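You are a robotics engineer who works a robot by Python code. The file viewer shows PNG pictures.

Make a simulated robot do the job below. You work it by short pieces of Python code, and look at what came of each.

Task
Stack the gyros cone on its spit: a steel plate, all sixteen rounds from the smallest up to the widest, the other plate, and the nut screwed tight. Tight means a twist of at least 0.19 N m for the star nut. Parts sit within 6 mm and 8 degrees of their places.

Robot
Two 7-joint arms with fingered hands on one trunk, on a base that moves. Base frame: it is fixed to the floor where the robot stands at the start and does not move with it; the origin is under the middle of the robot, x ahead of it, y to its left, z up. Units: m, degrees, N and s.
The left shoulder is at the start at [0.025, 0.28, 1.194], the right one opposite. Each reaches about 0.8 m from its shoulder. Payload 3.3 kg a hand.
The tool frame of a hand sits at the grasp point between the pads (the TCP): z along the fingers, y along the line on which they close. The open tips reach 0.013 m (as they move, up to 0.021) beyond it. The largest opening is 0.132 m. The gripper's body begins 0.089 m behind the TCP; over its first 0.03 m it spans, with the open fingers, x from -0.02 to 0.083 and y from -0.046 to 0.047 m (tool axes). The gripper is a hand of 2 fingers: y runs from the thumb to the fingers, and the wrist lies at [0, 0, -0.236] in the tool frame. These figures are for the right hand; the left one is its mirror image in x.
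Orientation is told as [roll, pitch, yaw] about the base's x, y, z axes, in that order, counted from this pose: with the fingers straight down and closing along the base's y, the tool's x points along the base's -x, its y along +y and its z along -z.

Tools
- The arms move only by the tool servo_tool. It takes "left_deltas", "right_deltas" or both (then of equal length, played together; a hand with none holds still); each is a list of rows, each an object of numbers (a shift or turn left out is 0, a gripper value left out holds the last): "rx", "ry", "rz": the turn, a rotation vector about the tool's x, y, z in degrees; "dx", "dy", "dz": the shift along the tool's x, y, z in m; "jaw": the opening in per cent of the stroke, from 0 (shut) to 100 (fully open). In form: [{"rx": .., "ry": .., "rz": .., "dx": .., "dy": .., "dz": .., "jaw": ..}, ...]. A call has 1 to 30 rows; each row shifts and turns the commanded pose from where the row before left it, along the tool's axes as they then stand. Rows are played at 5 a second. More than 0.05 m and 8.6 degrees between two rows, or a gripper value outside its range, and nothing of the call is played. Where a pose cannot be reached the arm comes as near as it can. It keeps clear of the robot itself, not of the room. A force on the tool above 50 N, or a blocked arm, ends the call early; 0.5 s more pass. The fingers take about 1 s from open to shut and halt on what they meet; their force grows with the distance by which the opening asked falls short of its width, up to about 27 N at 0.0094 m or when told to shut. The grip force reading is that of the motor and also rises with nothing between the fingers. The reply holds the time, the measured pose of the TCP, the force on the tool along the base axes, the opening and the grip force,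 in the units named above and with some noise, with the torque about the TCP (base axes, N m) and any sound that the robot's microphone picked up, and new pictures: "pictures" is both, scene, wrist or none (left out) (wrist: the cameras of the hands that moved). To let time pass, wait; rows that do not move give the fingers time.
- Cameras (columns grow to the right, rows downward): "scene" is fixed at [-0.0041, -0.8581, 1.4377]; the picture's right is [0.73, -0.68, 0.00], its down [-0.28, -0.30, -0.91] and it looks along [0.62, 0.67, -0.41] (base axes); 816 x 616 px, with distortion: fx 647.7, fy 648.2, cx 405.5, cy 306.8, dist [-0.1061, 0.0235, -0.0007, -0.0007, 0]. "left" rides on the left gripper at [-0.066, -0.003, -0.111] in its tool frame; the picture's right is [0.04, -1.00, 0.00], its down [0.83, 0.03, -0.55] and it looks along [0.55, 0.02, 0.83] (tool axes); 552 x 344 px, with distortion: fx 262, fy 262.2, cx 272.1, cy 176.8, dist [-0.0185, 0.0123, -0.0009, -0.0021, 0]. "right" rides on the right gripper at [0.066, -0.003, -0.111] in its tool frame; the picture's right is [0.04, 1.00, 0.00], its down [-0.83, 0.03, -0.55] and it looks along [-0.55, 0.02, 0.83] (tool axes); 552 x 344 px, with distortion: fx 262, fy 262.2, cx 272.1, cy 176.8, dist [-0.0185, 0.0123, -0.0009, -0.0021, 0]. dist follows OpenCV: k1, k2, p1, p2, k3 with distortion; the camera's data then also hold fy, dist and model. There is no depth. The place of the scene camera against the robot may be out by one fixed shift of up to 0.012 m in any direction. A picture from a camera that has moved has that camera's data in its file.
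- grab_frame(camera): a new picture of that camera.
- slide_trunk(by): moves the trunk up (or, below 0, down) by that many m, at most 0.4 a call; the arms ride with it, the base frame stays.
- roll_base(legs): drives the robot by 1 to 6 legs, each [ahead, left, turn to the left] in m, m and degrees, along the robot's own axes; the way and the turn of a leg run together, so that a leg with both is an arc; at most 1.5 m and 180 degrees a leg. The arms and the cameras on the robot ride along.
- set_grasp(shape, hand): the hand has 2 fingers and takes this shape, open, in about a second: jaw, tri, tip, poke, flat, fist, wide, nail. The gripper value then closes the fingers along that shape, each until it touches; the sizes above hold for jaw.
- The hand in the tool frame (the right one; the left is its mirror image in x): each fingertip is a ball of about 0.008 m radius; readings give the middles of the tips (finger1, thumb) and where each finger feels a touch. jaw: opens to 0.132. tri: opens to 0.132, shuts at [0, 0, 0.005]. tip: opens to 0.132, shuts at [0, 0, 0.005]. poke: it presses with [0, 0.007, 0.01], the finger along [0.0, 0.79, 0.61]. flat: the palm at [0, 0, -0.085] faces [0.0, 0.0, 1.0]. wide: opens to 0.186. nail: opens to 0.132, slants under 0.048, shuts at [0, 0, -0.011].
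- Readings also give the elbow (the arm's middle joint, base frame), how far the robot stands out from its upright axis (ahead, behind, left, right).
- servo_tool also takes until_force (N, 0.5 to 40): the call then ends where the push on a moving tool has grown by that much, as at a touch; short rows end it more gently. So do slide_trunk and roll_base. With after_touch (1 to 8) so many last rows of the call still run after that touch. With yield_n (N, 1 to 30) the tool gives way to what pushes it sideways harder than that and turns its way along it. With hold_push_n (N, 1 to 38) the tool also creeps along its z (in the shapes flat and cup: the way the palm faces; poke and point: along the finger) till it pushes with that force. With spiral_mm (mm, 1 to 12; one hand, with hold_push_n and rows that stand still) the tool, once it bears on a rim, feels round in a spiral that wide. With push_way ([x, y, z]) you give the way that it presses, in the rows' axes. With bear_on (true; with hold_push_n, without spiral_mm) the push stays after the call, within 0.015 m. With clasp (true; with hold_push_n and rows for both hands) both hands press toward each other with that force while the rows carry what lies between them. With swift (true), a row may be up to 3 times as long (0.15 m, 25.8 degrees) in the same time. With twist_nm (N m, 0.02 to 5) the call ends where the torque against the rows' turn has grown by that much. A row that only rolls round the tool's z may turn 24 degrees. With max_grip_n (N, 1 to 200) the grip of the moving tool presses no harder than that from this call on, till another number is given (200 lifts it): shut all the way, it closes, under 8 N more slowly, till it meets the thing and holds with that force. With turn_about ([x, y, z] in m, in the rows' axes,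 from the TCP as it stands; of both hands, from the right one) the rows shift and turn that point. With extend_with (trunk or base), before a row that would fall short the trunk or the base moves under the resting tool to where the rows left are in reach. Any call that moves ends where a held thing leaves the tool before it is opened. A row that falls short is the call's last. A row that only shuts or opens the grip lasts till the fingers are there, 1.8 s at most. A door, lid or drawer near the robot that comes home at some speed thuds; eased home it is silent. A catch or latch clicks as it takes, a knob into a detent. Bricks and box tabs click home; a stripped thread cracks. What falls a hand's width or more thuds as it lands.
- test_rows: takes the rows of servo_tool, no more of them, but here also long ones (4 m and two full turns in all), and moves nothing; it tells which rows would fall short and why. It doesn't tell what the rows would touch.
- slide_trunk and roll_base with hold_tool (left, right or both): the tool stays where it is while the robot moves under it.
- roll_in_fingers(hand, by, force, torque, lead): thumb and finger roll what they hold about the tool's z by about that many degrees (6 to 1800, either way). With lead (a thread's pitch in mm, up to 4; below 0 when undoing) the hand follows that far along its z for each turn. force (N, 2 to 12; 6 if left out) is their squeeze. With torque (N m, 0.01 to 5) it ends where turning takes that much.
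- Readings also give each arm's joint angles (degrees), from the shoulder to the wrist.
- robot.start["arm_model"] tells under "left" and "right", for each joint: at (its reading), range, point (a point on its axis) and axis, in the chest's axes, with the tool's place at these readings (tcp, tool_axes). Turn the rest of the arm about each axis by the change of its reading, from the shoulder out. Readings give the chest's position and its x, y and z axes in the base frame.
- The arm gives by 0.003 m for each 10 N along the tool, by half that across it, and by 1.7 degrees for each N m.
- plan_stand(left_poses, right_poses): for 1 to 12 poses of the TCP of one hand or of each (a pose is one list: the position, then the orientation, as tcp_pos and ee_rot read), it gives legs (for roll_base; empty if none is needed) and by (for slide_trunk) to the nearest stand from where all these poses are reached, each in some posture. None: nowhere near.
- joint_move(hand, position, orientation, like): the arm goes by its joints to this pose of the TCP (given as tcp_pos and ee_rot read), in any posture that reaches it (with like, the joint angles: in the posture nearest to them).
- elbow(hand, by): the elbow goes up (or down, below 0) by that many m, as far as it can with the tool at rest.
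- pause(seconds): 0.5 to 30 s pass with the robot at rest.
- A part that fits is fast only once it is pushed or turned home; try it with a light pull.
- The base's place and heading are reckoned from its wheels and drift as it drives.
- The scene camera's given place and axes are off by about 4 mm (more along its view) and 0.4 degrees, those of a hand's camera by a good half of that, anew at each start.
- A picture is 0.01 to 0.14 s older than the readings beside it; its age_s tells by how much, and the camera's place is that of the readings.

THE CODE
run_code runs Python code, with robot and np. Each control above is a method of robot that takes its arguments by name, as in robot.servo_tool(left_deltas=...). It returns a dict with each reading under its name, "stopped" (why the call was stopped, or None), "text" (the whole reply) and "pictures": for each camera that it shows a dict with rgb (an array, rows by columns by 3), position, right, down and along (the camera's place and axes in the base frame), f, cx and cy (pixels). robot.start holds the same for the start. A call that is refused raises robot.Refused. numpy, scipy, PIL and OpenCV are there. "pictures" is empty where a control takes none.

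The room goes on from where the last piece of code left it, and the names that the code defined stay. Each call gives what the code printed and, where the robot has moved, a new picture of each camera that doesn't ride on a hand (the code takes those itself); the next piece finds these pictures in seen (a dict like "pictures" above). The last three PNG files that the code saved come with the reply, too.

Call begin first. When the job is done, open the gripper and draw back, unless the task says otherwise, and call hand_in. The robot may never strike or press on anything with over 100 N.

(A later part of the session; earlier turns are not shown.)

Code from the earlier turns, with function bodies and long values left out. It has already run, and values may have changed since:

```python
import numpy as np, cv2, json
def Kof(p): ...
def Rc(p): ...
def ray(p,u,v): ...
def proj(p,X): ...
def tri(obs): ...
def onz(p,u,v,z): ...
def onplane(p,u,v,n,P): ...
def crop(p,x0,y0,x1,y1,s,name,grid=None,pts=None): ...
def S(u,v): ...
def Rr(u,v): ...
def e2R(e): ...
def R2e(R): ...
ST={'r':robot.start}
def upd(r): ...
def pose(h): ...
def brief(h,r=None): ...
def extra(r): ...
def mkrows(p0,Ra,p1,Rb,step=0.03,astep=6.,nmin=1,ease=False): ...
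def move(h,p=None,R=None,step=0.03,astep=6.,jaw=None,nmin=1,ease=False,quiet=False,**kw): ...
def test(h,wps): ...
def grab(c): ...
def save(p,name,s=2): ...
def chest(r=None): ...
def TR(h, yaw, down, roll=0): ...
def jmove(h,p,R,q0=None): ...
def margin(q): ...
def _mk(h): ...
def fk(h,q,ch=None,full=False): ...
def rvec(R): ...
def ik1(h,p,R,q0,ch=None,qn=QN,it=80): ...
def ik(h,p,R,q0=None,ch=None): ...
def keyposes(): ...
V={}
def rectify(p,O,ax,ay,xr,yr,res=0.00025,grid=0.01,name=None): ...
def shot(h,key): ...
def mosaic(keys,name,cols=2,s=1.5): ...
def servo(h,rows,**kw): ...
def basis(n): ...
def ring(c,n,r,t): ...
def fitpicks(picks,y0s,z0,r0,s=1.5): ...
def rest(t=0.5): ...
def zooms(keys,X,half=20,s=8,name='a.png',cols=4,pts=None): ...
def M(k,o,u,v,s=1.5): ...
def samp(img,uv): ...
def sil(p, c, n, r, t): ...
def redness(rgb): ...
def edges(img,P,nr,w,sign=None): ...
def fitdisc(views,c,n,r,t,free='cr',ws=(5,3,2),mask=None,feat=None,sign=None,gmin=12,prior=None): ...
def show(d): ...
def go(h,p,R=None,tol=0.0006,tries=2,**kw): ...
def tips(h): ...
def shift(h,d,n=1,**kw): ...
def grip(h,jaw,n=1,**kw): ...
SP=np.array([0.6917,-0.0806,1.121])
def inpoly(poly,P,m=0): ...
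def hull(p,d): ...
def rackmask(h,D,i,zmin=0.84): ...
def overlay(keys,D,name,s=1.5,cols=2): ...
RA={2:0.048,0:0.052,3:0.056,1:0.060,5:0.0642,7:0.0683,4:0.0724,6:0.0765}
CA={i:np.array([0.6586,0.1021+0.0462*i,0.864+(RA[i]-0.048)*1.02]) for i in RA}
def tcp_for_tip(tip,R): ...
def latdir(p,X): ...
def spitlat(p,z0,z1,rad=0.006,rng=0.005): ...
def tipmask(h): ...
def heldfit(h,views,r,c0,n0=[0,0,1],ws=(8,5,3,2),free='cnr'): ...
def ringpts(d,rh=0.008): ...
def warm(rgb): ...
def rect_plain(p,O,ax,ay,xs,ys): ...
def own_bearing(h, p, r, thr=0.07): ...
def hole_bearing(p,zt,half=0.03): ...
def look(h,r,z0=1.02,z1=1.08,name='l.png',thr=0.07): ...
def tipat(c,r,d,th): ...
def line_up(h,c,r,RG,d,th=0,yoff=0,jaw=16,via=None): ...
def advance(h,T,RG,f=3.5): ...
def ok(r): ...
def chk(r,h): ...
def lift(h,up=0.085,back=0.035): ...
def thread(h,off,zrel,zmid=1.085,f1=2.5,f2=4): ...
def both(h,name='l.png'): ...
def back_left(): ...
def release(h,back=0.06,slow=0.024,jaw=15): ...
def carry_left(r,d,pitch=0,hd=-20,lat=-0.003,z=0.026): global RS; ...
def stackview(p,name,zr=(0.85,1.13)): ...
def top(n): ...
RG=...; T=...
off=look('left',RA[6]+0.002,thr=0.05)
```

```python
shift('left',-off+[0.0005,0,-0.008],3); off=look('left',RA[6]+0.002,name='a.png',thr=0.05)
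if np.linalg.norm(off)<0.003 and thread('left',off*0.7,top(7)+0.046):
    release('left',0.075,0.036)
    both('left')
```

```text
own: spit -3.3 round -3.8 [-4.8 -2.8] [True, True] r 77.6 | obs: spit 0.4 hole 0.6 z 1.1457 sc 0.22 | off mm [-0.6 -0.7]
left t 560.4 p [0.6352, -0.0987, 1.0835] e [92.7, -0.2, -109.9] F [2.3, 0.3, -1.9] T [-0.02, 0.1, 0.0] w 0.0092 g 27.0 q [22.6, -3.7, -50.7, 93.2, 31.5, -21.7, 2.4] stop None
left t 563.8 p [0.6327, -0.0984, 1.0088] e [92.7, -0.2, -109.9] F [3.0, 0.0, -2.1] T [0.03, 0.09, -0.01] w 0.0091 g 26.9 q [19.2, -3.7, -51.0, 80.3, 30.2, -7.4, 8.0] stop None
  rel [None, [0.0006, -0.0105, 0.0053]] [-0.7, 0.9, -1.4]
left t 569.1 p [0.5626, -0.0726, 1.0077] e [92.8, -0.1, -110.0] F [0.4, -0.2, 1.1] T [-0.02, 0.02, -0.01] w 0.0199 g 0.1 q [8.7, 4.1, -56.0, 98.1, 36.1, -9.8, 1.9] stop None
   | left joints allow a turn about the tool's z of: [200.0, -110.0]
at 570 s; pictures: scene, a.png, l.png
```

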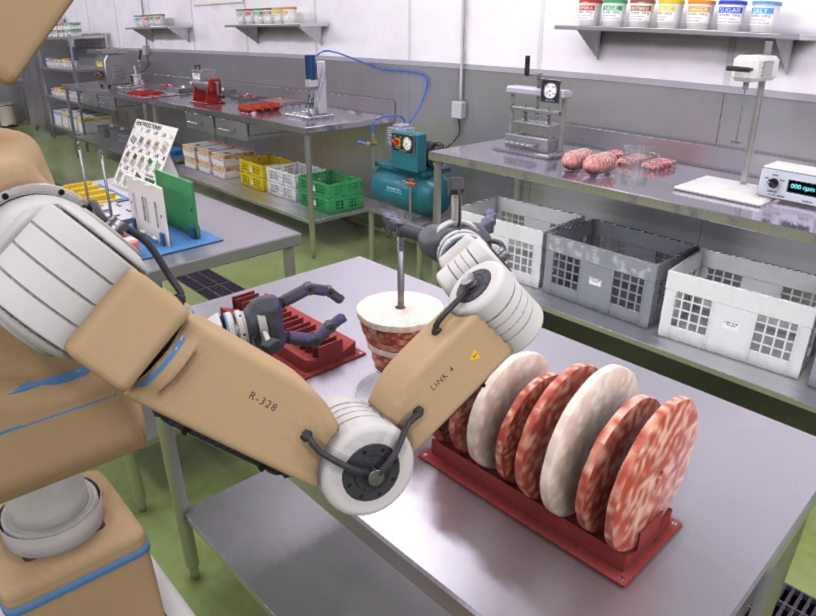

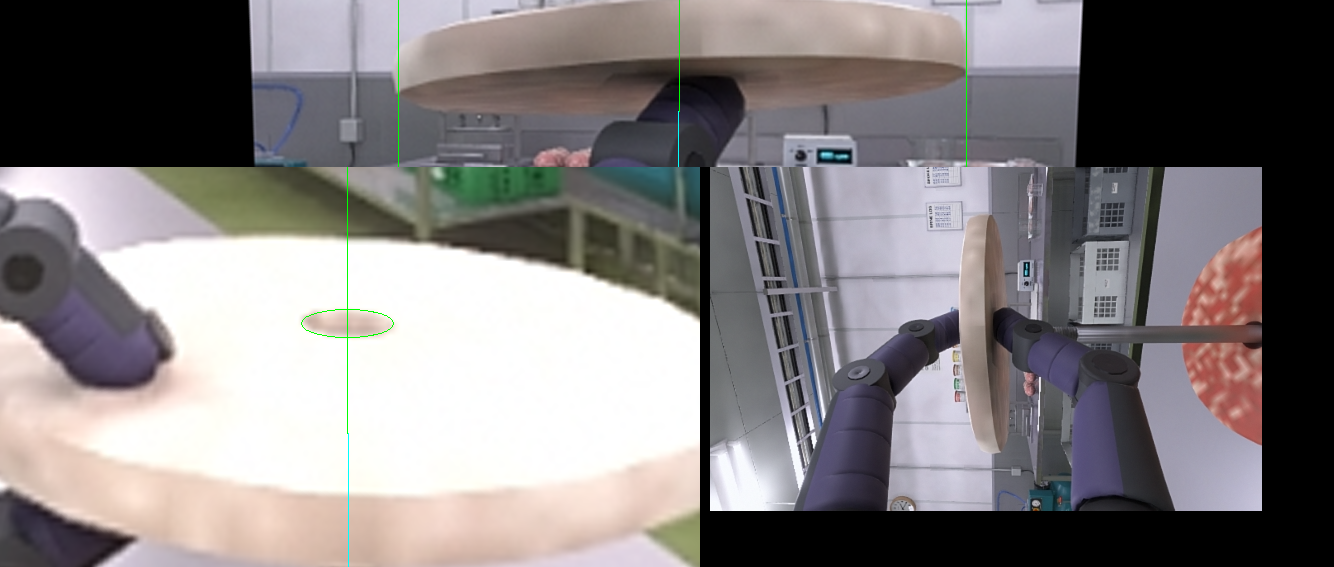

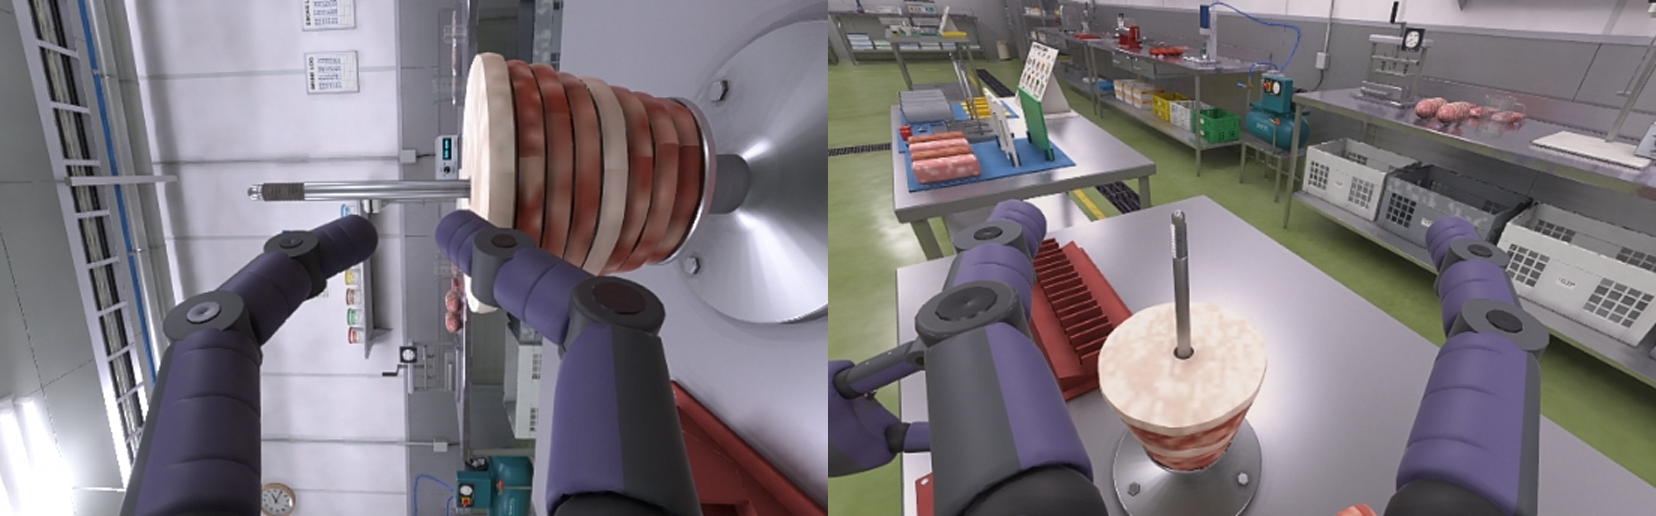

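```python
chk(move('left',[0.55,0.03,1.12],TR('left',-30,0,80),quiet=True),'left')
chk(move('left',[0.60,0.06,1.20],TR('left',-45,0,0),jaw=100,astep=7.5,quiet=True),'left')
move('left',[0.635,0.065,1.21],TR('left',-58,3,0)); rest(); shot('left','O5'); save(V['O5'],'l.png',1.5)
print(ST['r']['right_joint angles'])
for P,R in [([0.60,-0.33,1.12],TR('right',15,5)),([0.60,-0.30,1.08],TR('right',0,15)),([0.60,-0.42,1.08],TR('right',0,15)),([0.60,-0.54,1.08],TR('right',0,15)),([0.50,-0.54,0.97],TR('right',0,5)),([0.50,-0.33,0.96],TR('right',0,5)),([0.60,-0.59,0.99],TR('right',0,20)),([0.58,-0.59,1.12],TR('right',0,10))]:
    print(P,ik('right',P,R))
```

```text
left t 575.8 p [0.6348, 0.065, 1.2091] e [-3.4, -87.2, -54.8] F [-0.4, -0.6, -0.1] T [0.0, 0.01, -0.02] w 0.1317 g 0.1 q [53.2, 44.1, -34.3, 96.0, -37.9, 11.1, 155.9] stop None
   | left joints allow a turn about the tool's z of: [350.0, -30.0]
[38.7, 17.3, 6.3, 91.8, -68.9, -6.2, 132.3]
[0.6, -0.33, 1.12] (array([  7.7,  34.8, -11.7, 127.9,  -9.4, -38.7, 131. ]), 0.0, 0.0)
[0.6, -0.3, 1.08] (array([  5.1, -15.4, -10.9, 126.9,  26.6, -53.3,  57.3]), 0.0, 0.0)
[0.6, -0.42, 1.08] (array([  4.5,  36.7,  -5.6, 127. ,  -9.1, -51.8, 133.9]), 0.0, 0.0)
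[0.6, -0.54, 1.08] (array([ -7.1,  58.2,   8.1, 115.6, -16.1, -28.6, 155.4]), 0.0, 0.0)
[0.5, -0.54, 0.97] (array([-31.6,  33.5,  13. , 110.2,   2.8,   2.2, 125.8]), 0.0, 0.0)
[0.5, -0.33, 0.96] (array([-26.4,   2.1, -10. , 120. ,  10.3,  -7.4,  86.9]), 0.0, 0.0)
[0.6, -0.59, 0.99] (array([ -7.5,  56.2,   2.9,  98.5, -13. , -14.9, 148.8]), 0.0, 0.0)
[0.58, -0.59, 1.12] (array([-19.1,  58.9,  26. , 114.2, -18.4, -18.1, 156.8]), 0.0, 0.0)
at 576 s; pictures: scene, l.png
```

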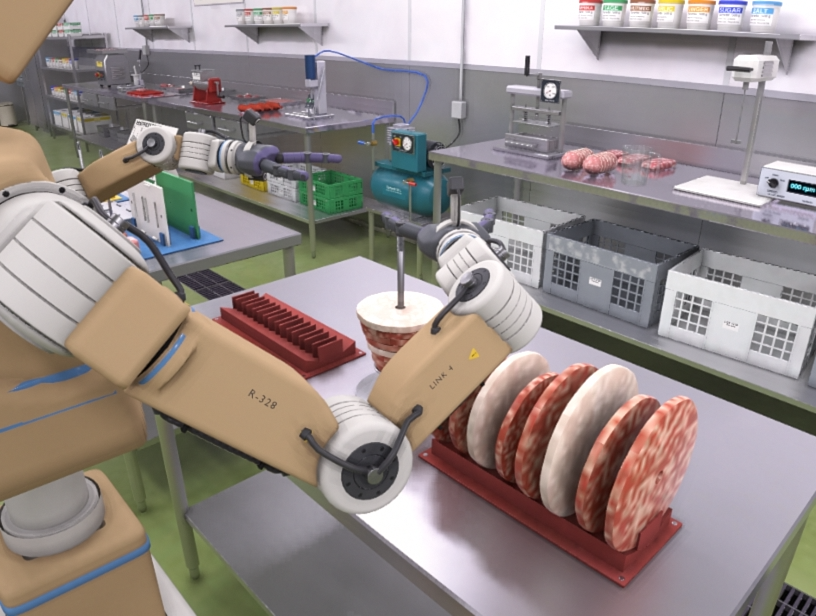

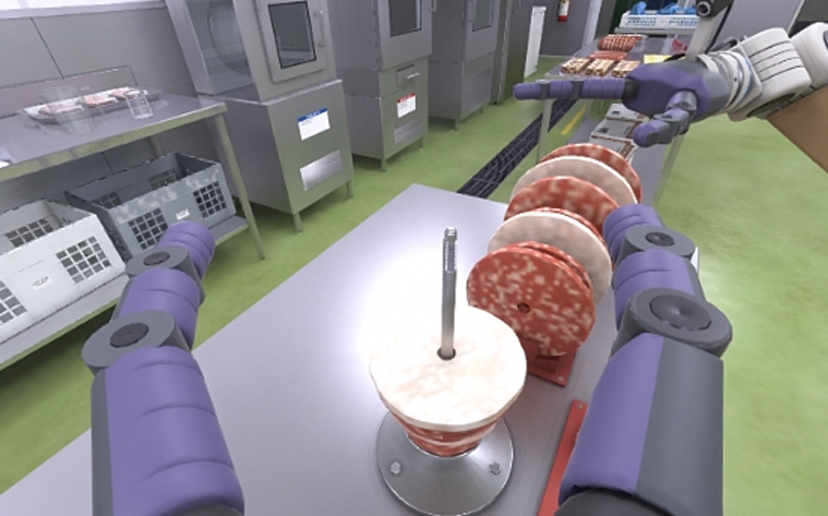

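```python
cp,cR=chest()
KP=[('left',[0.635,0.065,1.21],TR('left',-58,3,0)),('right',[0.585,-0.32,0.885],TR('right',0,3)),('right',[0.57,-0.55,0.90],TR('right',0,3)),('right',[0.63,-0.27,0.96],TR('right',0,30)),('right',[0.63,-0.59,0.98],TR('right',0,30)),('right',[0.62,-0.32,1.14],TR('right',0,15)),('right',[0.62,-0.59,1.17],TR('right',0,15)),('right',[0.62,-0.3,1.2],TR('right',10,0,-90)),('right',[0.64,-0.08,1.16],TR('right',20,-8,-90)),('right',[0.64,-0.08,1.02],TR('right',20,-8,-90))]
for dz in [0,0.08,0.14]:
    print(dz)
    for h,P,R in KP: print(h,P,*ik(h,P,R,None,(cp+[0,0,dz],cR)))
```

```text
0
left [0.635, 0.065, 1.21] [ 54.8  44.9 -37.3  95.4 -35.8  11.5 156.6] 0.0 0.0
right [0.585, -0.32, 0.885] [-7.2 -0.3 -9.5 87.   9.7  7.9 90.3] 0.0 0.0
right [0.57, -0.55, 0.9] [ -9.8  30.5   0.9  80.6   3.1  15.7 121.3] 0.0 0.0
right [0.63, -0.27, 0.96] [ 10.7  -8.  -18.4 105.   32.8 -52.7  69.2] 0.0 0.0
right [0.63, -0.59, 0.98] [ 12.3  60.7 -11.2  90.9 -26.7 -19.9 157.8] 0.0 0.0
right [0.62, -0.32, 1.14] [ 55.5  49.5 -67.2 128.2  10.  -75.7 155.8] 0.0 0.0
right [0.62, -0.59, 1.17] [  1.5  74.6  11.3 108.7 -28.4 -20.9 174. ] 0.0 0.0
right [0.62, -0.3, 1.2] [ 19.6  18.9 -14.6 129.7  -2.2 -53.9  24.1] 0.0 0.0
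right [0.64, -0.08, 1.16] [ 15.4 -17.3 -27.5 101.7  10.9 -22.8 -13.8] 0.0 0.0
right [0.64, -0.08, 1.02] [ 10.  -14.3 -23.9  79.9   4.9   4.6  -9.5] 0.0 0.0
0.08
left [0.635, 0.065, 1.21] [ 44.5  42.2 -37.   90.6 -32.   15.1 145.5] 0.0 0.0
right [0.585, -0.32, 0.885] [ 0.5 -2.4 -6.8 59.8  7.9 27.2 91.6] 0.0 0.0
right [0.57, -0.55, 0.9] [  1.3  25.   -3.9  52.3   3.   34.3 117. ] 0.0 0.0
right [0.63, -0.27, 0.96] [  6.9  -5.9 -16.   92.1  21.  -37.9  81.8] 0.0 0.0
right [0.63, -0.59, 0.98] [ 10.5  49.7 -11.5  78.6 -19.6 -13.8 142.9] 0.0 0.0
right [0.62, -0.32, 1.14] [  6.9  -2.1 -11.5 121.3  18.8 -51.4  77.4] 0.0 0.0
right [0.62, -0.59, 1.17] [ -3.1  63.9   7.1 104.7 -18.1 -19.  159. ] 0.0 0.0
right [0.62, -0.3, 1.2] [  7.1  13.6 -13.2 122.8   2.5 -36.6  13.2] 0.0 0.0
right [0.64, -0.08, 1.16] [ 10.8 -14.9 -25.8  91.2   7.1  -7.6 -10.8] 0.0 0.0
right [0.64, -0.08, 1.02] [ 13.6 -15.3 -19.9  57.7   2.   23.2  -9.1] 0.0 0.0
0.14
left [0.635, 0.065, 1.21] [ 39.4  39.1 -38.1  83.7 -29.9  19.8 137. ] 0.0 0.0
right [0.585, -0.32, 0.885] [19.9 -4.1  1.8 13.2 -0.  54.2 85.5] 0.0025 0.4
right [0.57, -0.55, 0.9] [ 21.3  20.1  -8.1   8.5  -0.3  58.5 111.4] 0.0127 0.8
right [0.63, -0.27, 0.96] [  7.4  -5.7 -14.6  78.6  16.8 -25.6  87. ] 0.0 0.0
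right [0.63, -0.59, 0.98] [ 13.   42.3 -13.3  64.8 -15.7  -5.8 133.3] 0.0 0.0
right [0.62, -0.32, 1.14] [  1.8   0.4 -11.5 113.3  14.3 -38.8  84.7] 0.0 0.0
right [0.62, -0.59, 1.17] [ -3.3  55.8   3.1  98.5 -12.6 -14.6 148.2] 0.0 0.0
right [0.62, -0.3, 1.2] [  1.7  11.8 -13.1 114.7   3.5 -23.6  10.4] 0.0 0.0
right [0.64, -0.08, 1.16] [ 10.  -14.3 -23.9  79.9   4.9   4.6  -9.5] 0.0 0.0
right [0.64, -0.08, 1.02] [ 27.8 -18.6 -13.3  19.6  -1.   47.3 -10.6] 0.0 0.0
at 576 s; pictures: none, as the robot has not moved
```

```python
r=upd(robot.slide_trunk(by=0.07,hold_tool='both')); brief('left'); brief('right'); extra(r)
chk(move('right',[0.60,-0.28,1.14],TR('right',25,5)),'right')
for k,(P,hd,d) in enumerate([([0.60,-0.31,1.08],0,20),([0.61,-0.43,1.10],0,20),([0.61,-0.55,1.10],0,20),([0.50,-0.55,1.02],0,5),([0.50,-0.43,0.99],0,5),([0.51,-0.32,0.97],0,5)]):
    chk(move('right',P,TR('right',hd,d)),'right'); rest(0.7); shot('right','R%d'%k)
mosaic(['R%d'%k for k in range(6)],'l.png',3,1)
```

```text
left t 578.1 p [0.6347, 0.0638, 1.2086] e [-3.4, -87.2, -54.8] F [0.2, 1.6, -0.1] T [0.01, 0.0, 0.02] w 0.1317 g 0.1 q [45.2, 42.9, -37.4, 91.6, -31.8, 14.9, 147.2] stop None
right t 578.1 p [0.6398, -0.2224, 1.181] e [146.0, 89.8, 20.6] F [-0.2, -0.7, 1.0] T [0.02, -0.01, -0.04] w 0.1308 g 0.2 q [31.6, 16.4, 5.2, 84.6, -65.0, -1.0, 119.7] stop None
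right t 579.6 p [0.5994, -0.2809, 1.1391] e [2.2, 84.8, -152.8] F [-0.1, 0.8, 0.3] T [0.01, -0.01, -0.04] w 0.1308 g 0.0 q [4.8, 4.4, 11.9, 118.4, -43.6, -28.9, 115.1] stop None
   | right joints allow a turn about the tool's z of: [60.0, -300.0]
right t 582.2 p [0.6019, -0.3103, 1.0805] e [-0.2, 70.2, 180.0] F [0.5, 0.3, 0.2] T [-0.05, 0.0, -0.04] w 0.1308 g 0.2 q [0.6, -7.5, -10.0, 120.2, 18.3, -49.0, 72.5] stop None
   | right joints allow a turn about the tool's z of: [10.0, -340.0]
right t 584.5 p [0.6092, -0.4299, 1.0976] e [-0.5, 69.8, 179.5] F [0.5, 0.7, -0.9] T [0.0, 0.02, 0.02] w 0.1308 g 0.0 q [4.6, 11.4, 14.9, 119.9, -29.8, -51.2, 118.4] stop None
   | right joints allow a turn about the tool's z of: [70.0, -330.0]
right t 587.2 p [0.6085, -0.549, 1.103] e [-0.6, 69.8, 179.5] F [0.8, -0.5, 0.4] T [0.0, 0.0, 0.01] w 0.1308 g 0.1 q [6.6, 26.7, 29.8, 106.8, -49.0, -35.1, 133.2] stop None
   | right joints allow a turn about the tool's z of: [70.0, -340.0]
right t 589.4 p [0.5003, -0.5483, 1.0172] e [3.1, 85.2, -176.8] F [-0.3, -0.2, 0.6] T [0.02, 0.0, -0.02] w 0.1308 g 0.0 q [-18.1, 9.2, 39.8, 103.5, -36.3, 2.6, 107.4] stop None
   | right joints allow a turn about the tool's z of: [70.0, -310.0]
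right t 592.0 p [0.4997, -0.4308, 0.9916] e [3.1, 85.1, -177.0] F [0.2, 0.0, 0.3] T [-0.04, -0.02, -0.03] w 0.1308 g 0.0 q [-20.8, -8.0, 28.5, 109.1, -29.3, -0.5, 91.1] stop None
   | right joints allow a turn about the tool's z of: [50.0, -290.0]
right t 594.1 p [0.5117, -0.318, 0.9695] e [-4.9, 85.1, 175.2] F [0.0, 0.3, 0.6] T [0.02, 0.0, 0.0] w 0.1308 g 0.1 q [-23.6, -10.5, 2.5, 104.8, -5.7, 4.0, 80.9] stop None
   | right joints allow a turn about the tool's z of: [0.0, -280.0]
at 595 s; pictures: scene, l.png
```

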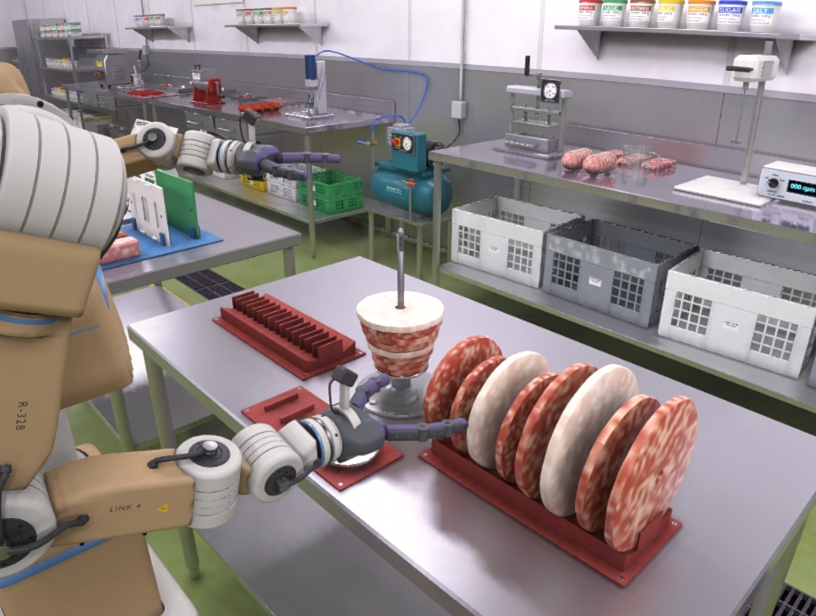

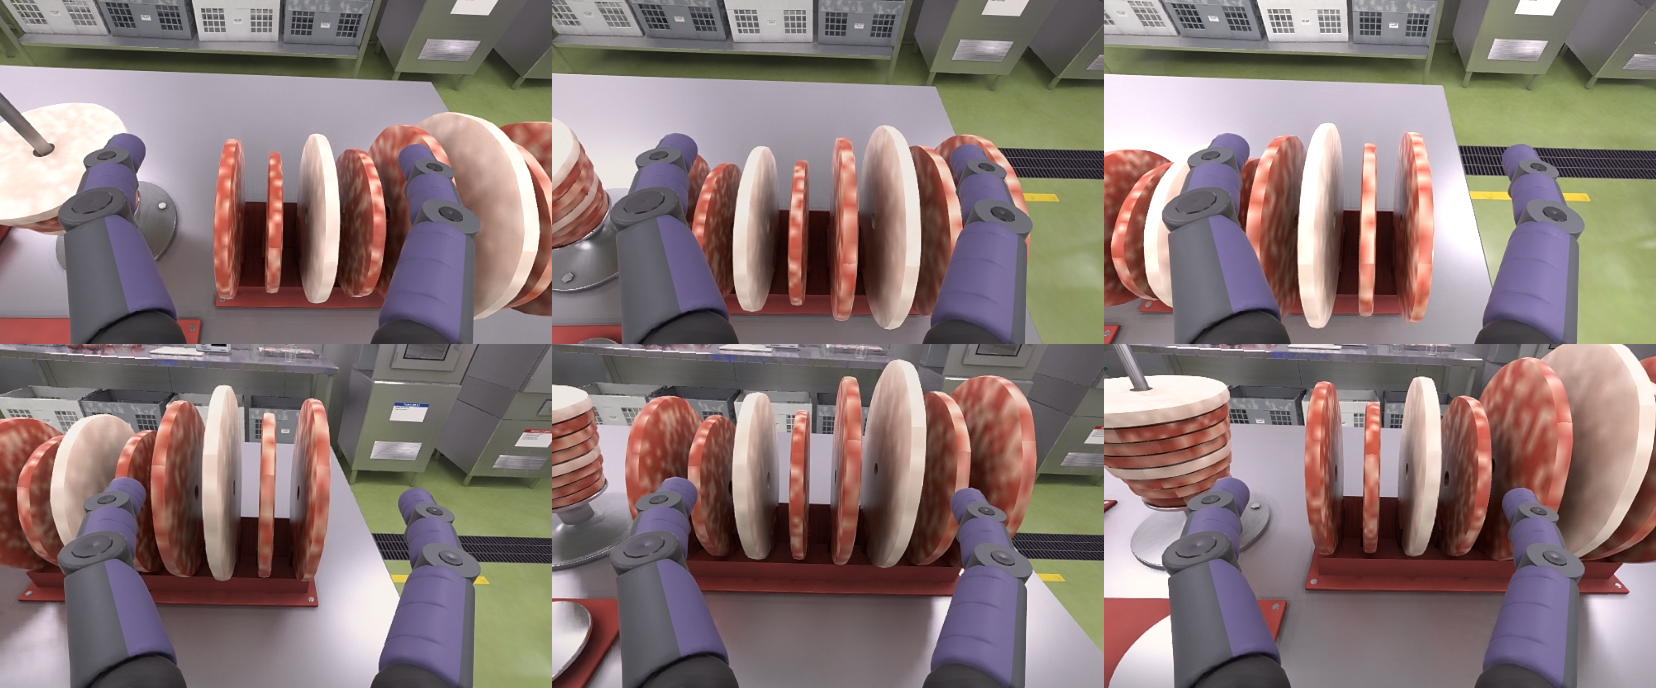

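```python
picksB={'R0':((0,0),{0:((232,139),(227,299)),1:((275,152),(273,293)),2:((317,134),(320,303)),3:((353,149),(362,297)),4:((408,125),None),5:((453,112),None)}),
'R1':((552,0),{1:((722,163),None),2:((762,146),(753,312)),3:((801,160),(797,305)),4:((843,138),(842,321)),5:((885,126),(889,329)),6:((923,146),None),7:((968,135),None)}),
'R2':((1104,0),{4:((1291,136),None),5:((1327,123),(1320,328)),6:((1369,143),(1367,317)),7:((1411,132),(1415,322))}),
'R3':((0,344),{4:((181,401),None),5:((224,385),None),6:((269,413),None),7:((313,399),None),2:((97,414),None)}),
'R4':((552,344),{0:((666,396),None),1:((713,416),None),2:((756,393),None),3:((801,410),None),4:((848,376),None),5:((899,360),None),6:((940,392),None),7:((988,376),None)}),
'R5':((1104,344),{0:((1324,381),None),1:((1373,402),None),2:((1424,376),None),3:((1468,396),None),4:((1527,358),None)})}
B=fitpicks(picksB,-0.265-0.0462*np.arange(8),0.91,0.09,s=1)
DB={i:dict(c=a[:3].copy(),n=np.array([0,1.,0]),r=a[3],t=0.0135) for i,a in enumerate(B)}
vs=[V['R%d'%k] for k in range(6)]
for it in range(2):
    for i in DB:
        d=DB[i]; DB[i]=fitdisc(vs,d['c'],d['n'],d['r'],d['t'],'crn' if it else 'cr',ws=(4,3,2) if it==0 else (2,2),mask=rackmask('right',DB,i,0.85),gmin=15)
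for i in DB: print(i,end=' '); show(DB[i])
overlay(['R0','R2','R4','R5'],DB.values(),'l.png')
```

```text
0 [ 0.6647 -0.2674  0.9052  0.0892] 1.1
1 [ 0.6649 -0.3131  0.8969  0.0808] 2.3
2 [ 0.6664 -0.3611  0.9081  0.0939] 2.3
3 [ 0.6645 -0.4071  0.9032  0.0841] 2.3
4 [ 0.6646 -0.4531  0.9194  0.1008] 1.8
5 [ 0.6669 -0.4989  0.9258  0.11  ] 2.5
6 [ 0.6668 -0.5469  0.9134  0.0976] 1.3
7 [ 0.6684 -0.5927  0.9229  0.1041] 1.4
0 c [ 0.6649 -0.2683  0.9054] n [-0.0183  0.9998  0.0062] r 0.0876 t 0.0135 med 0.39 N 245
1 c [ 0.6659 -0.3152  0.8958] n [-0.001   1.     -0.0091] r 0.0798 t 0.0135 med 0.46 N 316
2 c [ 0.6666 -0.3601  0.9086] n [-0.0118  0.9999  0.0055] r 0.0919 t 0.0135 med 0.41 N 395
3 c [ 0.6671 -0.4063  0.9001] n [-0.01    0.9999  0.0055] r 0.0839 t 0.0135 med 0.36 N 303
4 c [ 0.6674 -0.4526  0.9177] n [-0.0096  0.9999 -0.0036] r 0.0998 t 0.0135 med 0.42 N 314
5 c [ 0.6685 -0.4992  0.9257] n [-0.0126  0.9999  0.0013] r 0.1081 t 0.0135 med 0.49 N 392
6 c [ 0.667  -0.5467  0.9139] n [-0.0004  1.     -0.0074] r 0.0945 t 0.0135 med 0.51 N 258
7 c [ 0.6681 -0.5913  0.9224] n [-0.006  1.    -0.003] r 0.1039 t 0.0135 med 0.38 N 243
at 595 s; pictures: l.png
```

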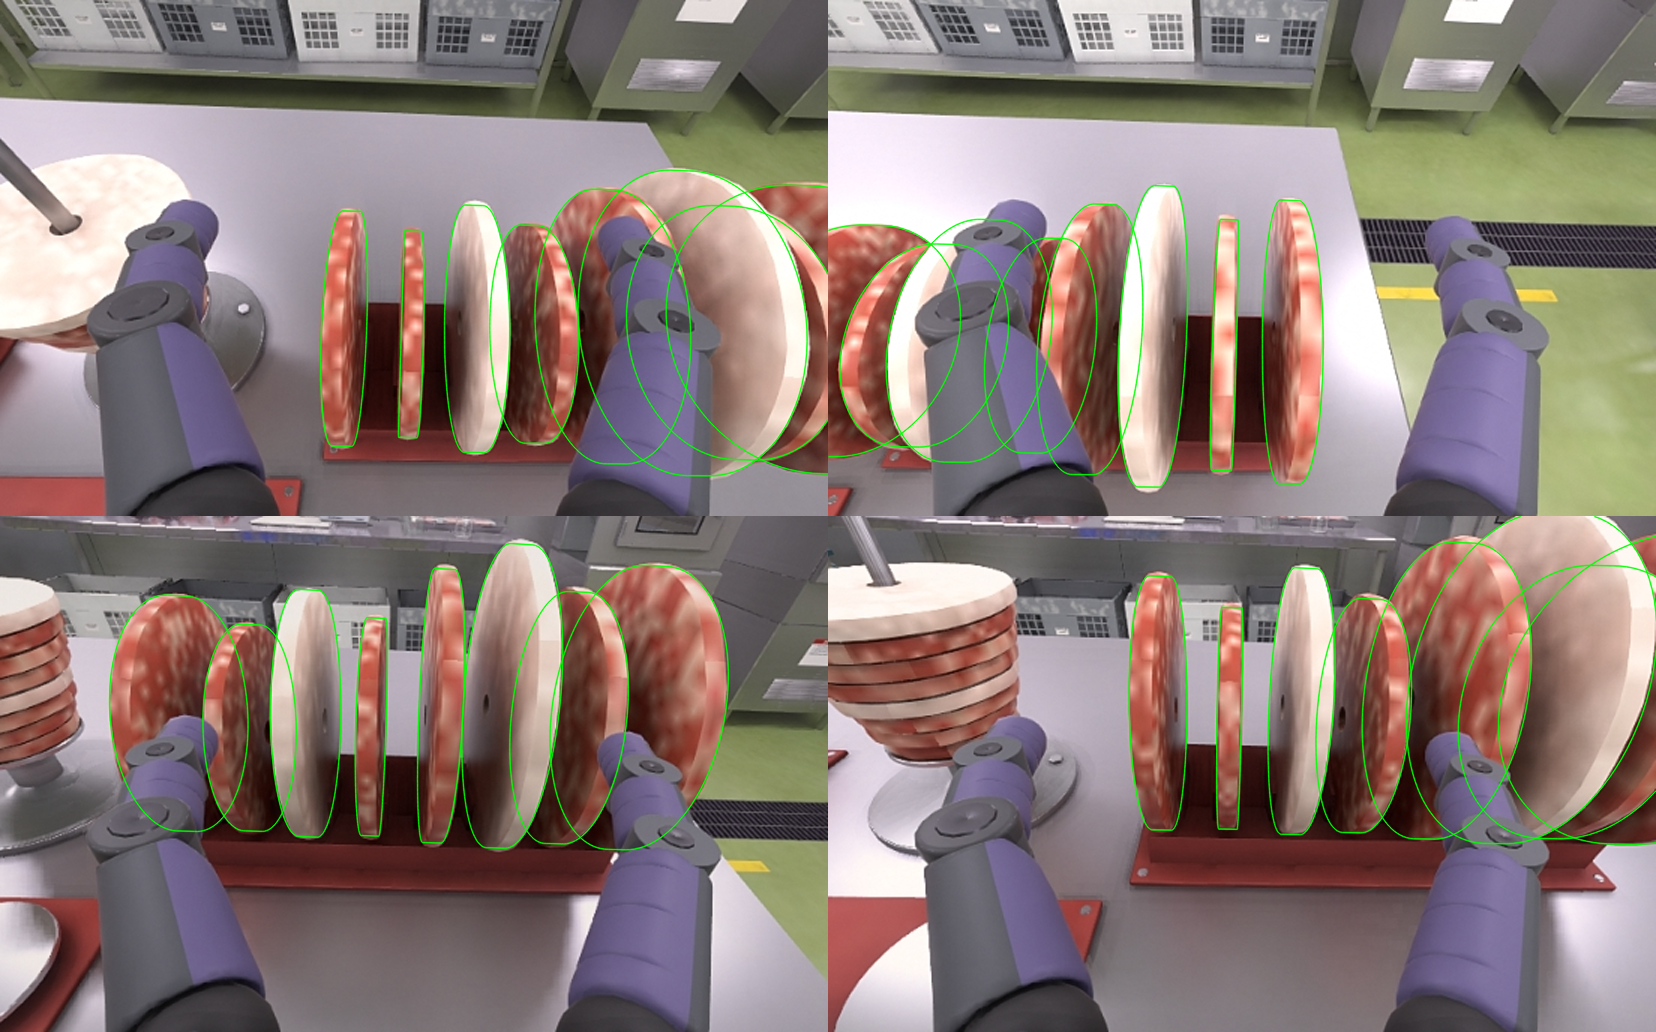

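```python
RB={1:0.080,3:0.084,0:0.088,2:0.092,6:0.096,4:0.100,7:0.104,5:0.108}
CB={i:np.array([0.6655+0.0004*i,DB[i]['c'][1],0.896+1.06*(RB[i]-0.08)]) for i in RB}
def discsB(js): return [dict(c=CB[j],n=[0,1,0],r=RB[j],t=0.0135) for j in js]
i=1; RG=TR('right',-3,3); T=line_up('right',CB[i],RB[i],RG,0.012,-14,0.0005,jaw=14.5)
overlay(['G'],discsB((0,1,2)),'a.png',2)
print(ST['r']['right_elbow'])
```

```text
right t 598.8 p [0.5697, -0.3147, 0.8811] e [-6.3, 87.1, 170.3] F [-0.4, 0.0, 0.4] T [0.02, 0.02, -0.03] w 0.0188 g 0.2 q [-4.1, -9.5, 2.8, 65.8, 0.4, 26.2, 81.3] stop None
[0.1128, -0.3134, 1.0487]
at 599 s; pictures: scene, a.png
```

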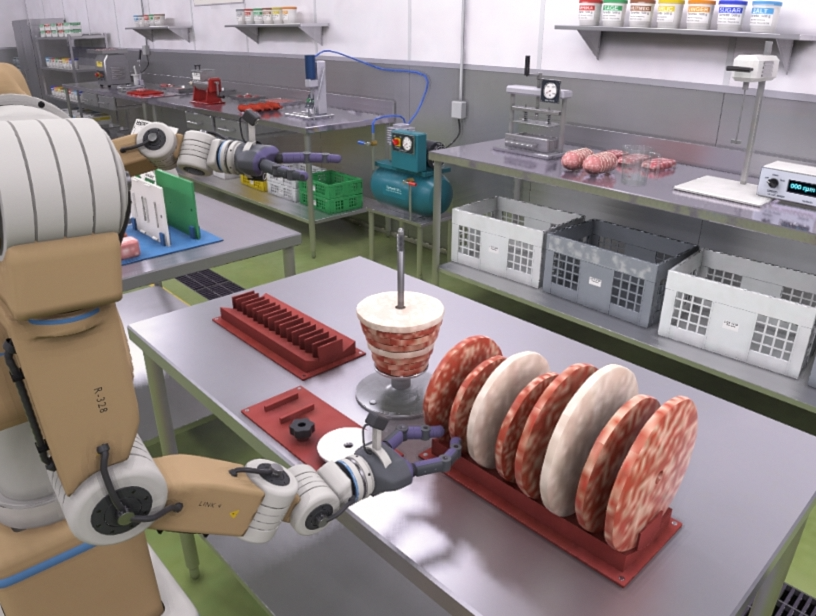

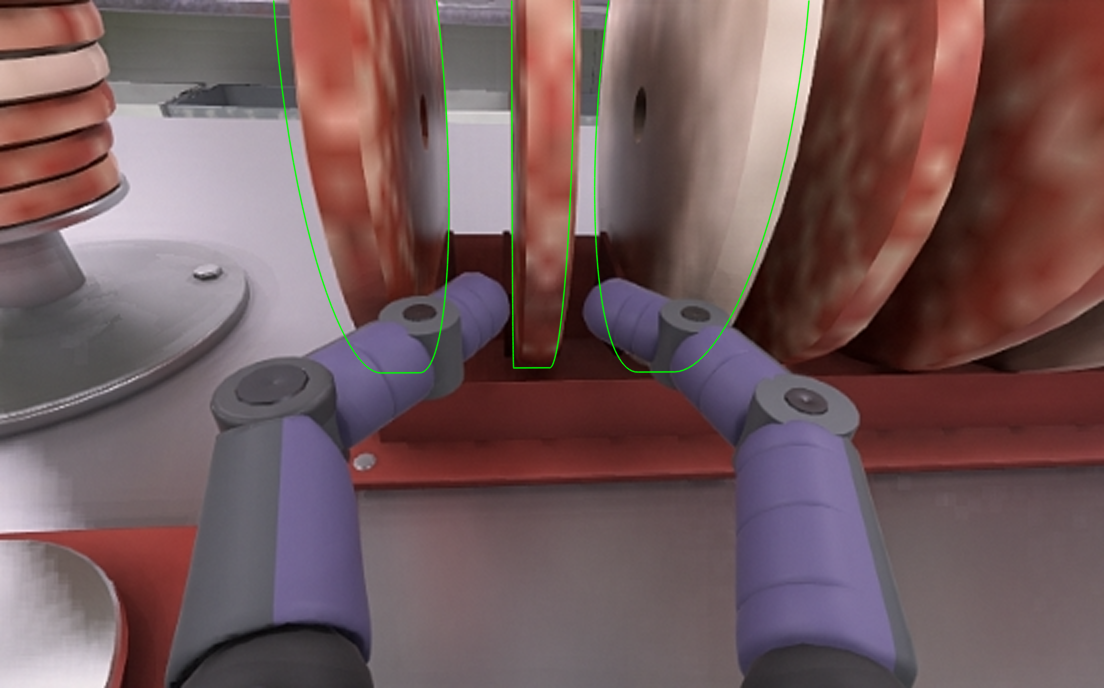

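```python
T=T+[0,-0.0015,0]
def tight_grasp(h,T,RG,c,r):
    move(h,T-[0.022,0,0],RG,nmin=2,quiet=True)
    advance(h,T,RG,f=4)
    servo(h,[dict(jaw=0),dict(),dict()],max_grip_n=10); servo(h,[dict(jaw=12),dict(),dict()])
    rr=shift(h,[0.006,0,0],6,until_force=4); print(rr.get(h+'_touch'))
    grip(h,0,4,max_grip_n=27); shot(h,'G1')
    t=tips(h).mean(0); print('depth',r-np.linalg.norm((t-c)[[0,2]]))
tight_grasp('right',T,RG,CB[1],RB[1]); save(V['G1'],'l.png',1.5)
```

```text
STOPPED stopped in row 8 (right hand): the force on the tool changed by as much as was asked; the commanded pose now lies on the row's line, as far along as the tool got
right t 602.3 p [0.5921, -0.3155, 0.8787] e [2.6, 86.8, 179.6] F [-1.1, 3.0, -0.8] T [0.01, -0.01, -0.06] w 0.0197 g 0.1 q [0.4, -8.9, 3.3, 60.8, 0.3, 26.5, 81.2] stop stopped in row 8 (right hand): the force on the tool changed by as much as was asked; the commanded pose now lies on the row's line, as far along as the tool got
   [[0.0008, 0.043, -0.0133], [0.0028, -0.0412, -0.0174]] left to go [ 0.0033 -0.0005  0.0011]
STOPPED stopped in row 6 (right hand): the force on the tool changed by as much as was asked; the commanded pose now lies on the row's line, as far along as the tool got
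[[0.0015, 0.0438, -0.0171], [-0.0002, -0.0072, 0.0041]]
right t 608.1 p [0.5936, -0.3164, 0.8796] e [3.2, 86.8, -179.7] F [1.7, -0.6, 1.0] T [0.0, 0.01, -0.03] w 0.0137 g 27.1 q [1.0, -8.8, 3.3, 60.4, 0.3, 26.4, 81.2] stop None
   | left_mean force: [-0.08, 0.01, -0.25]
   | right_mean force: [0.88, 1.05, -0.03]
   | right_touch: [[0.0, 0.006, 0.0027], [-0.0001, -0.007, 0.0026]]
   | right joints allow a turn about the tool's z of: [20.0, -360.0]
depth 0.009454327086239653
at 608 s; pictures: scene, l.png
```

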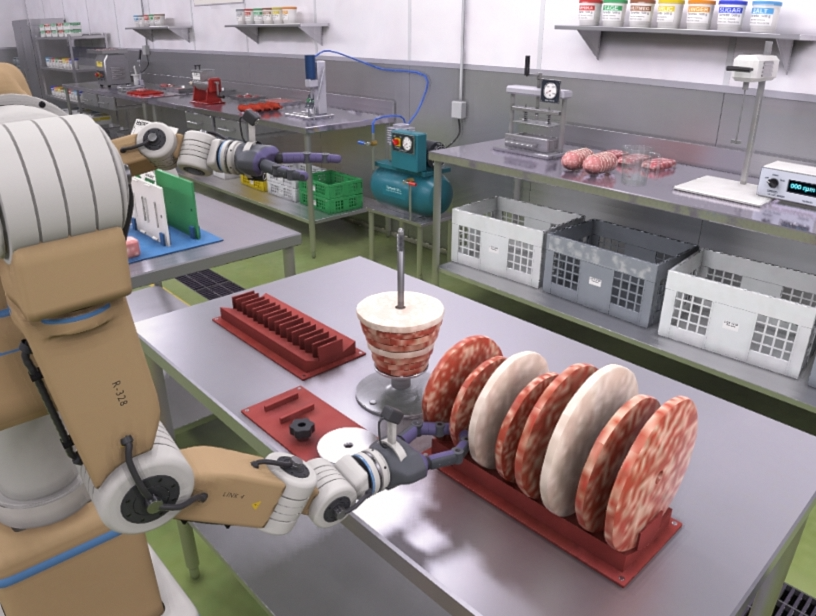

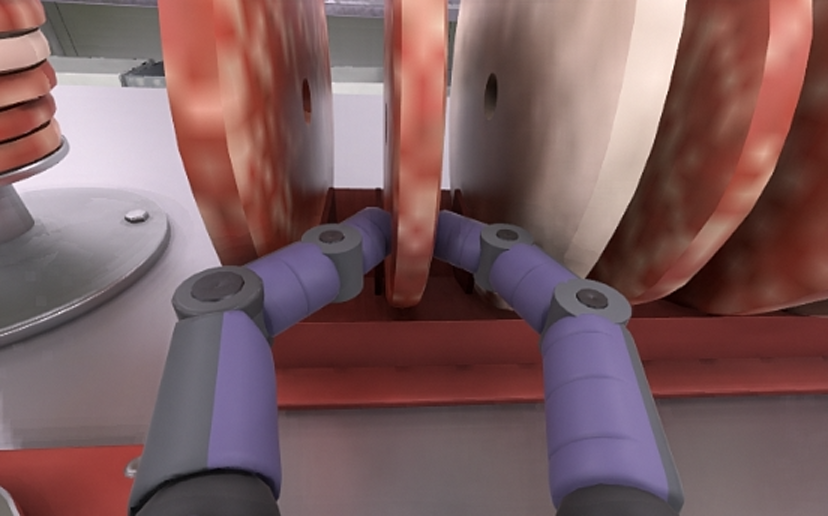

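```python
p=V['S9']; rectify(p,[0,-0.2575,0],[-1,0,0],[0,0,1],(-0.76,-0.57),(0.79,0.89),res=0.0002,name='a.png')
p=V['P2']; rectify(p,[0,-0.2575,0],[-1,0,0],[0,0,1],(-0.76,-0.57),(0.79,0.89),res=0.0002,name='b.png');
```

```text
at 608 s; pictures: a.png, b.png
```

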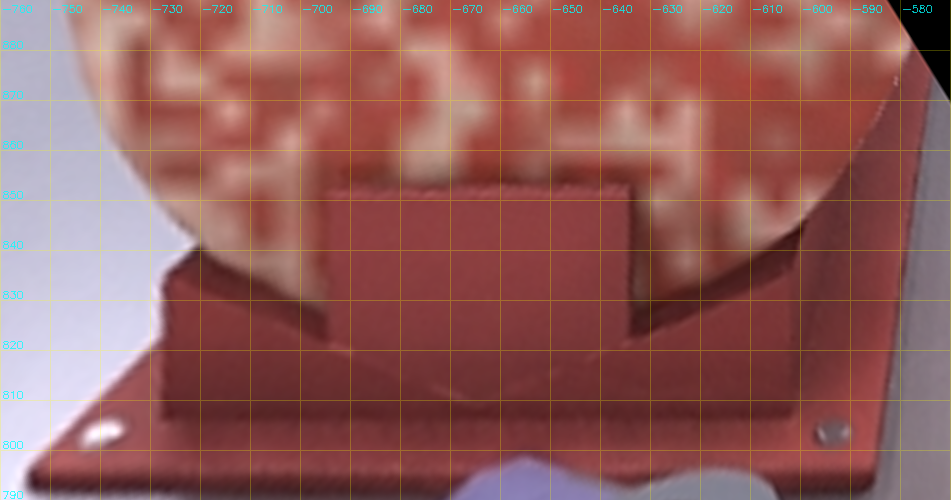

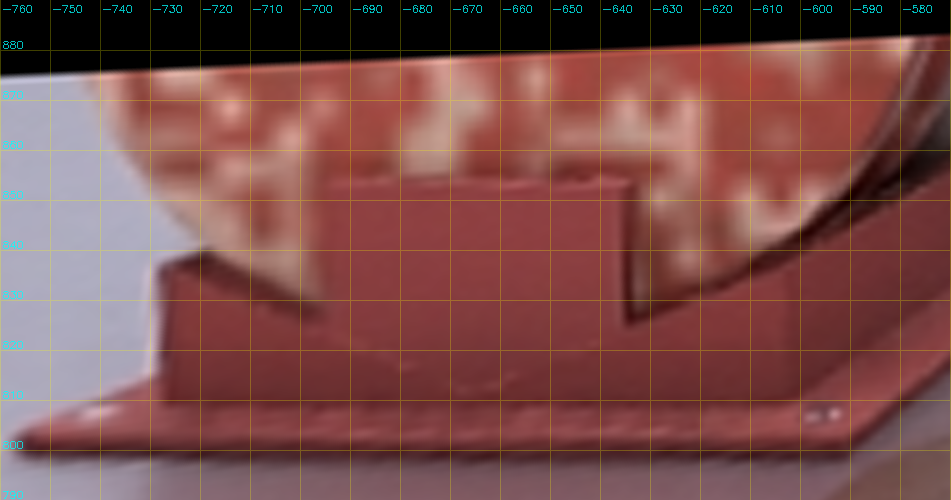

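```python
def path(h,wps,step=0.01,astep=4,**kw):
    p0,Ra=pose(h); rows=[]
    for p,R in wps:
        rows+=mkrows(p0,Ra,np.array(p,float),R,step,astep); p0,Ra=np.array(p,float),R
    r=servo(h,rows,**kw); return r
y=pose('right')[0][1]+0.0005
R1=TR('right',-2,8);R2=TR('right',-1,25)
r=path('right',[(tcp_for_tip([0.590,y,0.90],R1),R1),(tcp_for_tip([0.588,y,0.96],R2),R2)],step=0.005,until_force=8)
r=rest(1); brief('right'); extra(r); shot('right','G2'); V['sc']=grab('scene')
crop(V['sc'],400,310,600,500,4,'a.png'); save(V['G2'],'l.png',1.5)
```

```text
right t 613.2 p [0.5854, -0.3165, 0.9625] e [-0.2, 65.1, 178.8] F [-1.0, 0.6, -2.7] T [-0.01, 0.12, -0.02] w 0.0137 g 27.3 q [-6.4, -10.5, -2.3, 106.0, 7.7, -33.6, 77.1] stop None
   | left_mean force: [0.26, 0.02, -0.11]
   | right_mean force: [0.11, -0.14, -3.23]
   | right_touch: [[0.0002, 0.0061, 0.0032], [-0.0004, -0.0072, 0.0034]]
at 613 s; pictures: scene, a.png, l.png
```

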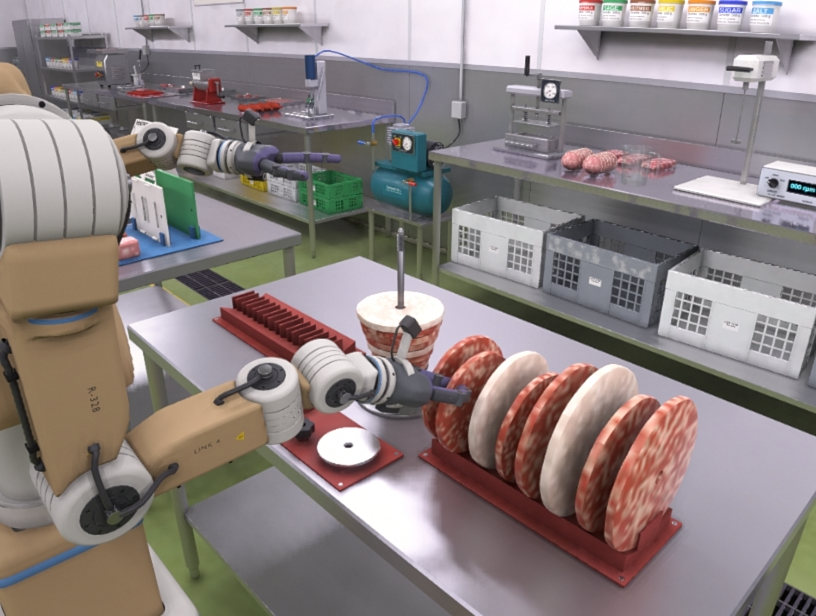

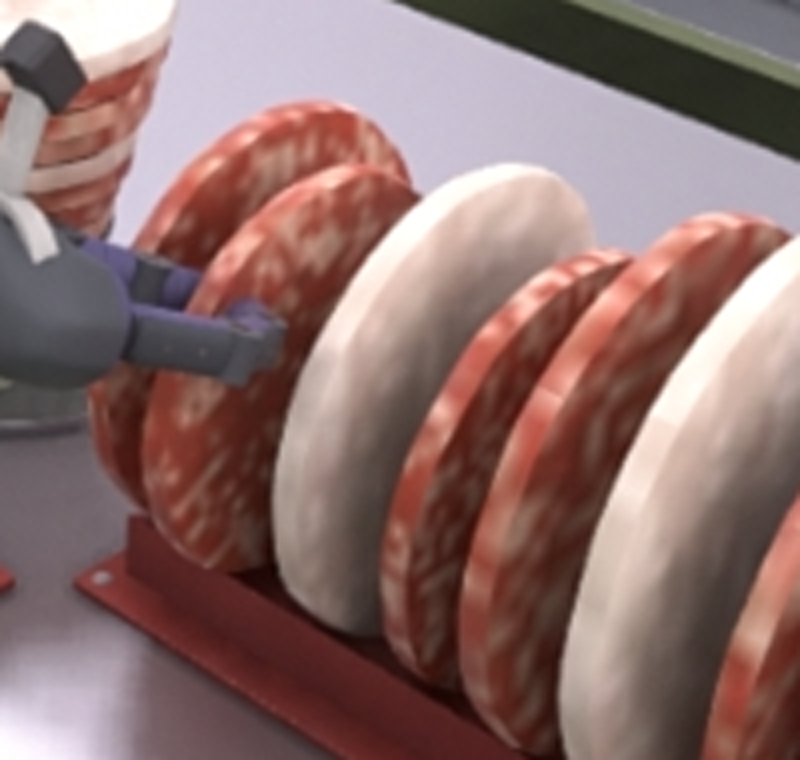

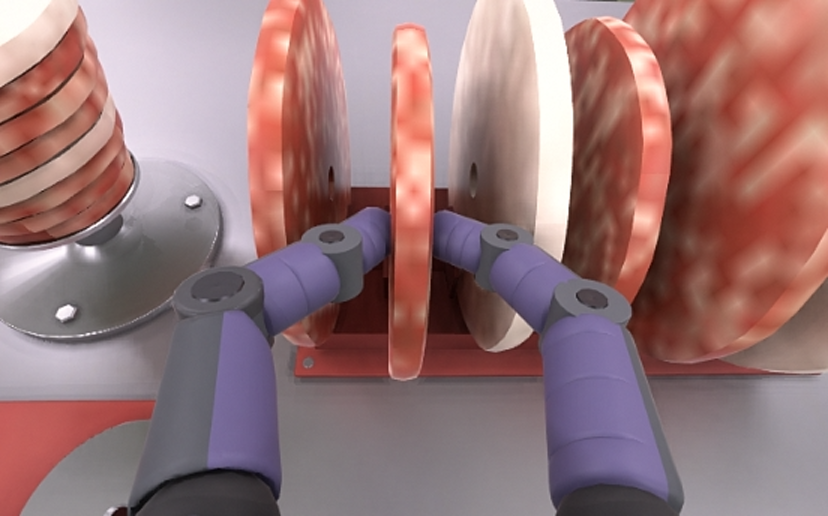

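```python
def center2(p,uv1,uv2,r):
    o,d1=ray(p,*uv1);o,d2=ray(p,*uv2); a=np.arccos(d1@d2)/2; b=(d1+d2)/np.linalg.norm(d1+d2); return o+b*r/np.sin(a)
def px(u,v,s=1.5): return ((u+.5)/s-.5,(v+.5)/s-.5)
for rr in (0.080,0.082):
    c=center2(V['G2'],px(409,23),px(405,380),rr); t=tips('right').mean(0); print(c,t,np.linalg.norm((c-t)[[0,2]]),'gap to slope',((c[2]-0.811)*np.cos(np.radians(22))-(0.665-c[0])*np.sin(np.radians(22)))-0.080)
```

```text
[ 0.6347 -0.3173  0.9179] [ 0.5888 -0.3159  0.961 ] 0.0629021446824952 gap to slope 0.007795439947271568
[ 0.6378 -0.3174  0.9141] [ 0.5888 -0.3159  0.961 ] 0.06777503598395415 gap to slope 0.005426774575793117
at 613 s; pictures: none, as the robot has not moved
```

```python
r=shift('right',[0.001,0,-0.014],10,until_force=3); r=rest(); brief('right'); print(r['right_mean force'])
r=grip('right',0,3,max_grip_n=4); shot('right','G1')
r=shift('right',[0.003,0,-0.02],10,until_force=12); r=rest(); brief('right'); extra(r); shot('right','G2')
mosaic(['G1','G2'],'l.png')
```

```text
right t 616.0 p [0.5865, -0.314, 0.9485] e [-0.1, 65.2, 178.7] F [0.5, -0.1, 1.1] T [-0.01, 0.02, 0.02] w 0.0137 g 27.2 q [-6.2, -10.2, -1.8, 102.8, 6.9, -30.4, 78.0] stop None
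[0.28, 0.05, -0.22]
right t 617.0 p [0.5865, -0.3139, 0.9488] e [-0.2, 65.3, 178.7] F [0.7, 1.2, 1.3] T [0.0, 0.01, 0.02] w 0.0118 g 5.2 q [-6.2, -10.2, -1.8, 102.8, 6.8, -30.4, 78.0] stop None
   | left_mean force: [0.13, -0.29, 0.03]
   | right_mean force: [0.2, -0.08, 0.33]
   | right_touch: [[0.0, 0.0072, 0.0045], [0.0, -0.0068, 0.0042]]
   | right joints allow a turn about the tool's z of: [0.0, -350.0]
right t 619.9 p [0.5872, -0.3168, 0.9298] e [-0.2, 65.3, 178.6] F [0.7, -0.1, 2.1] T [0.02, -0.04, 0.01] w 0.0111 g 4.4 q [-5.5, -9.8, -1.2, 98.0, 5.9, -26.3, 79.1] stop None
   | left_mean force: [0.11, 0.04, -0.01]
   | right_mean force: [1.04, -0.01, 1.89]
   | right_touch: [[-0.0004, 0.0068, 0.0047], [0.0007, -0.0073, 0.0054]]
at 620 s; pictures: scene, l.png
```

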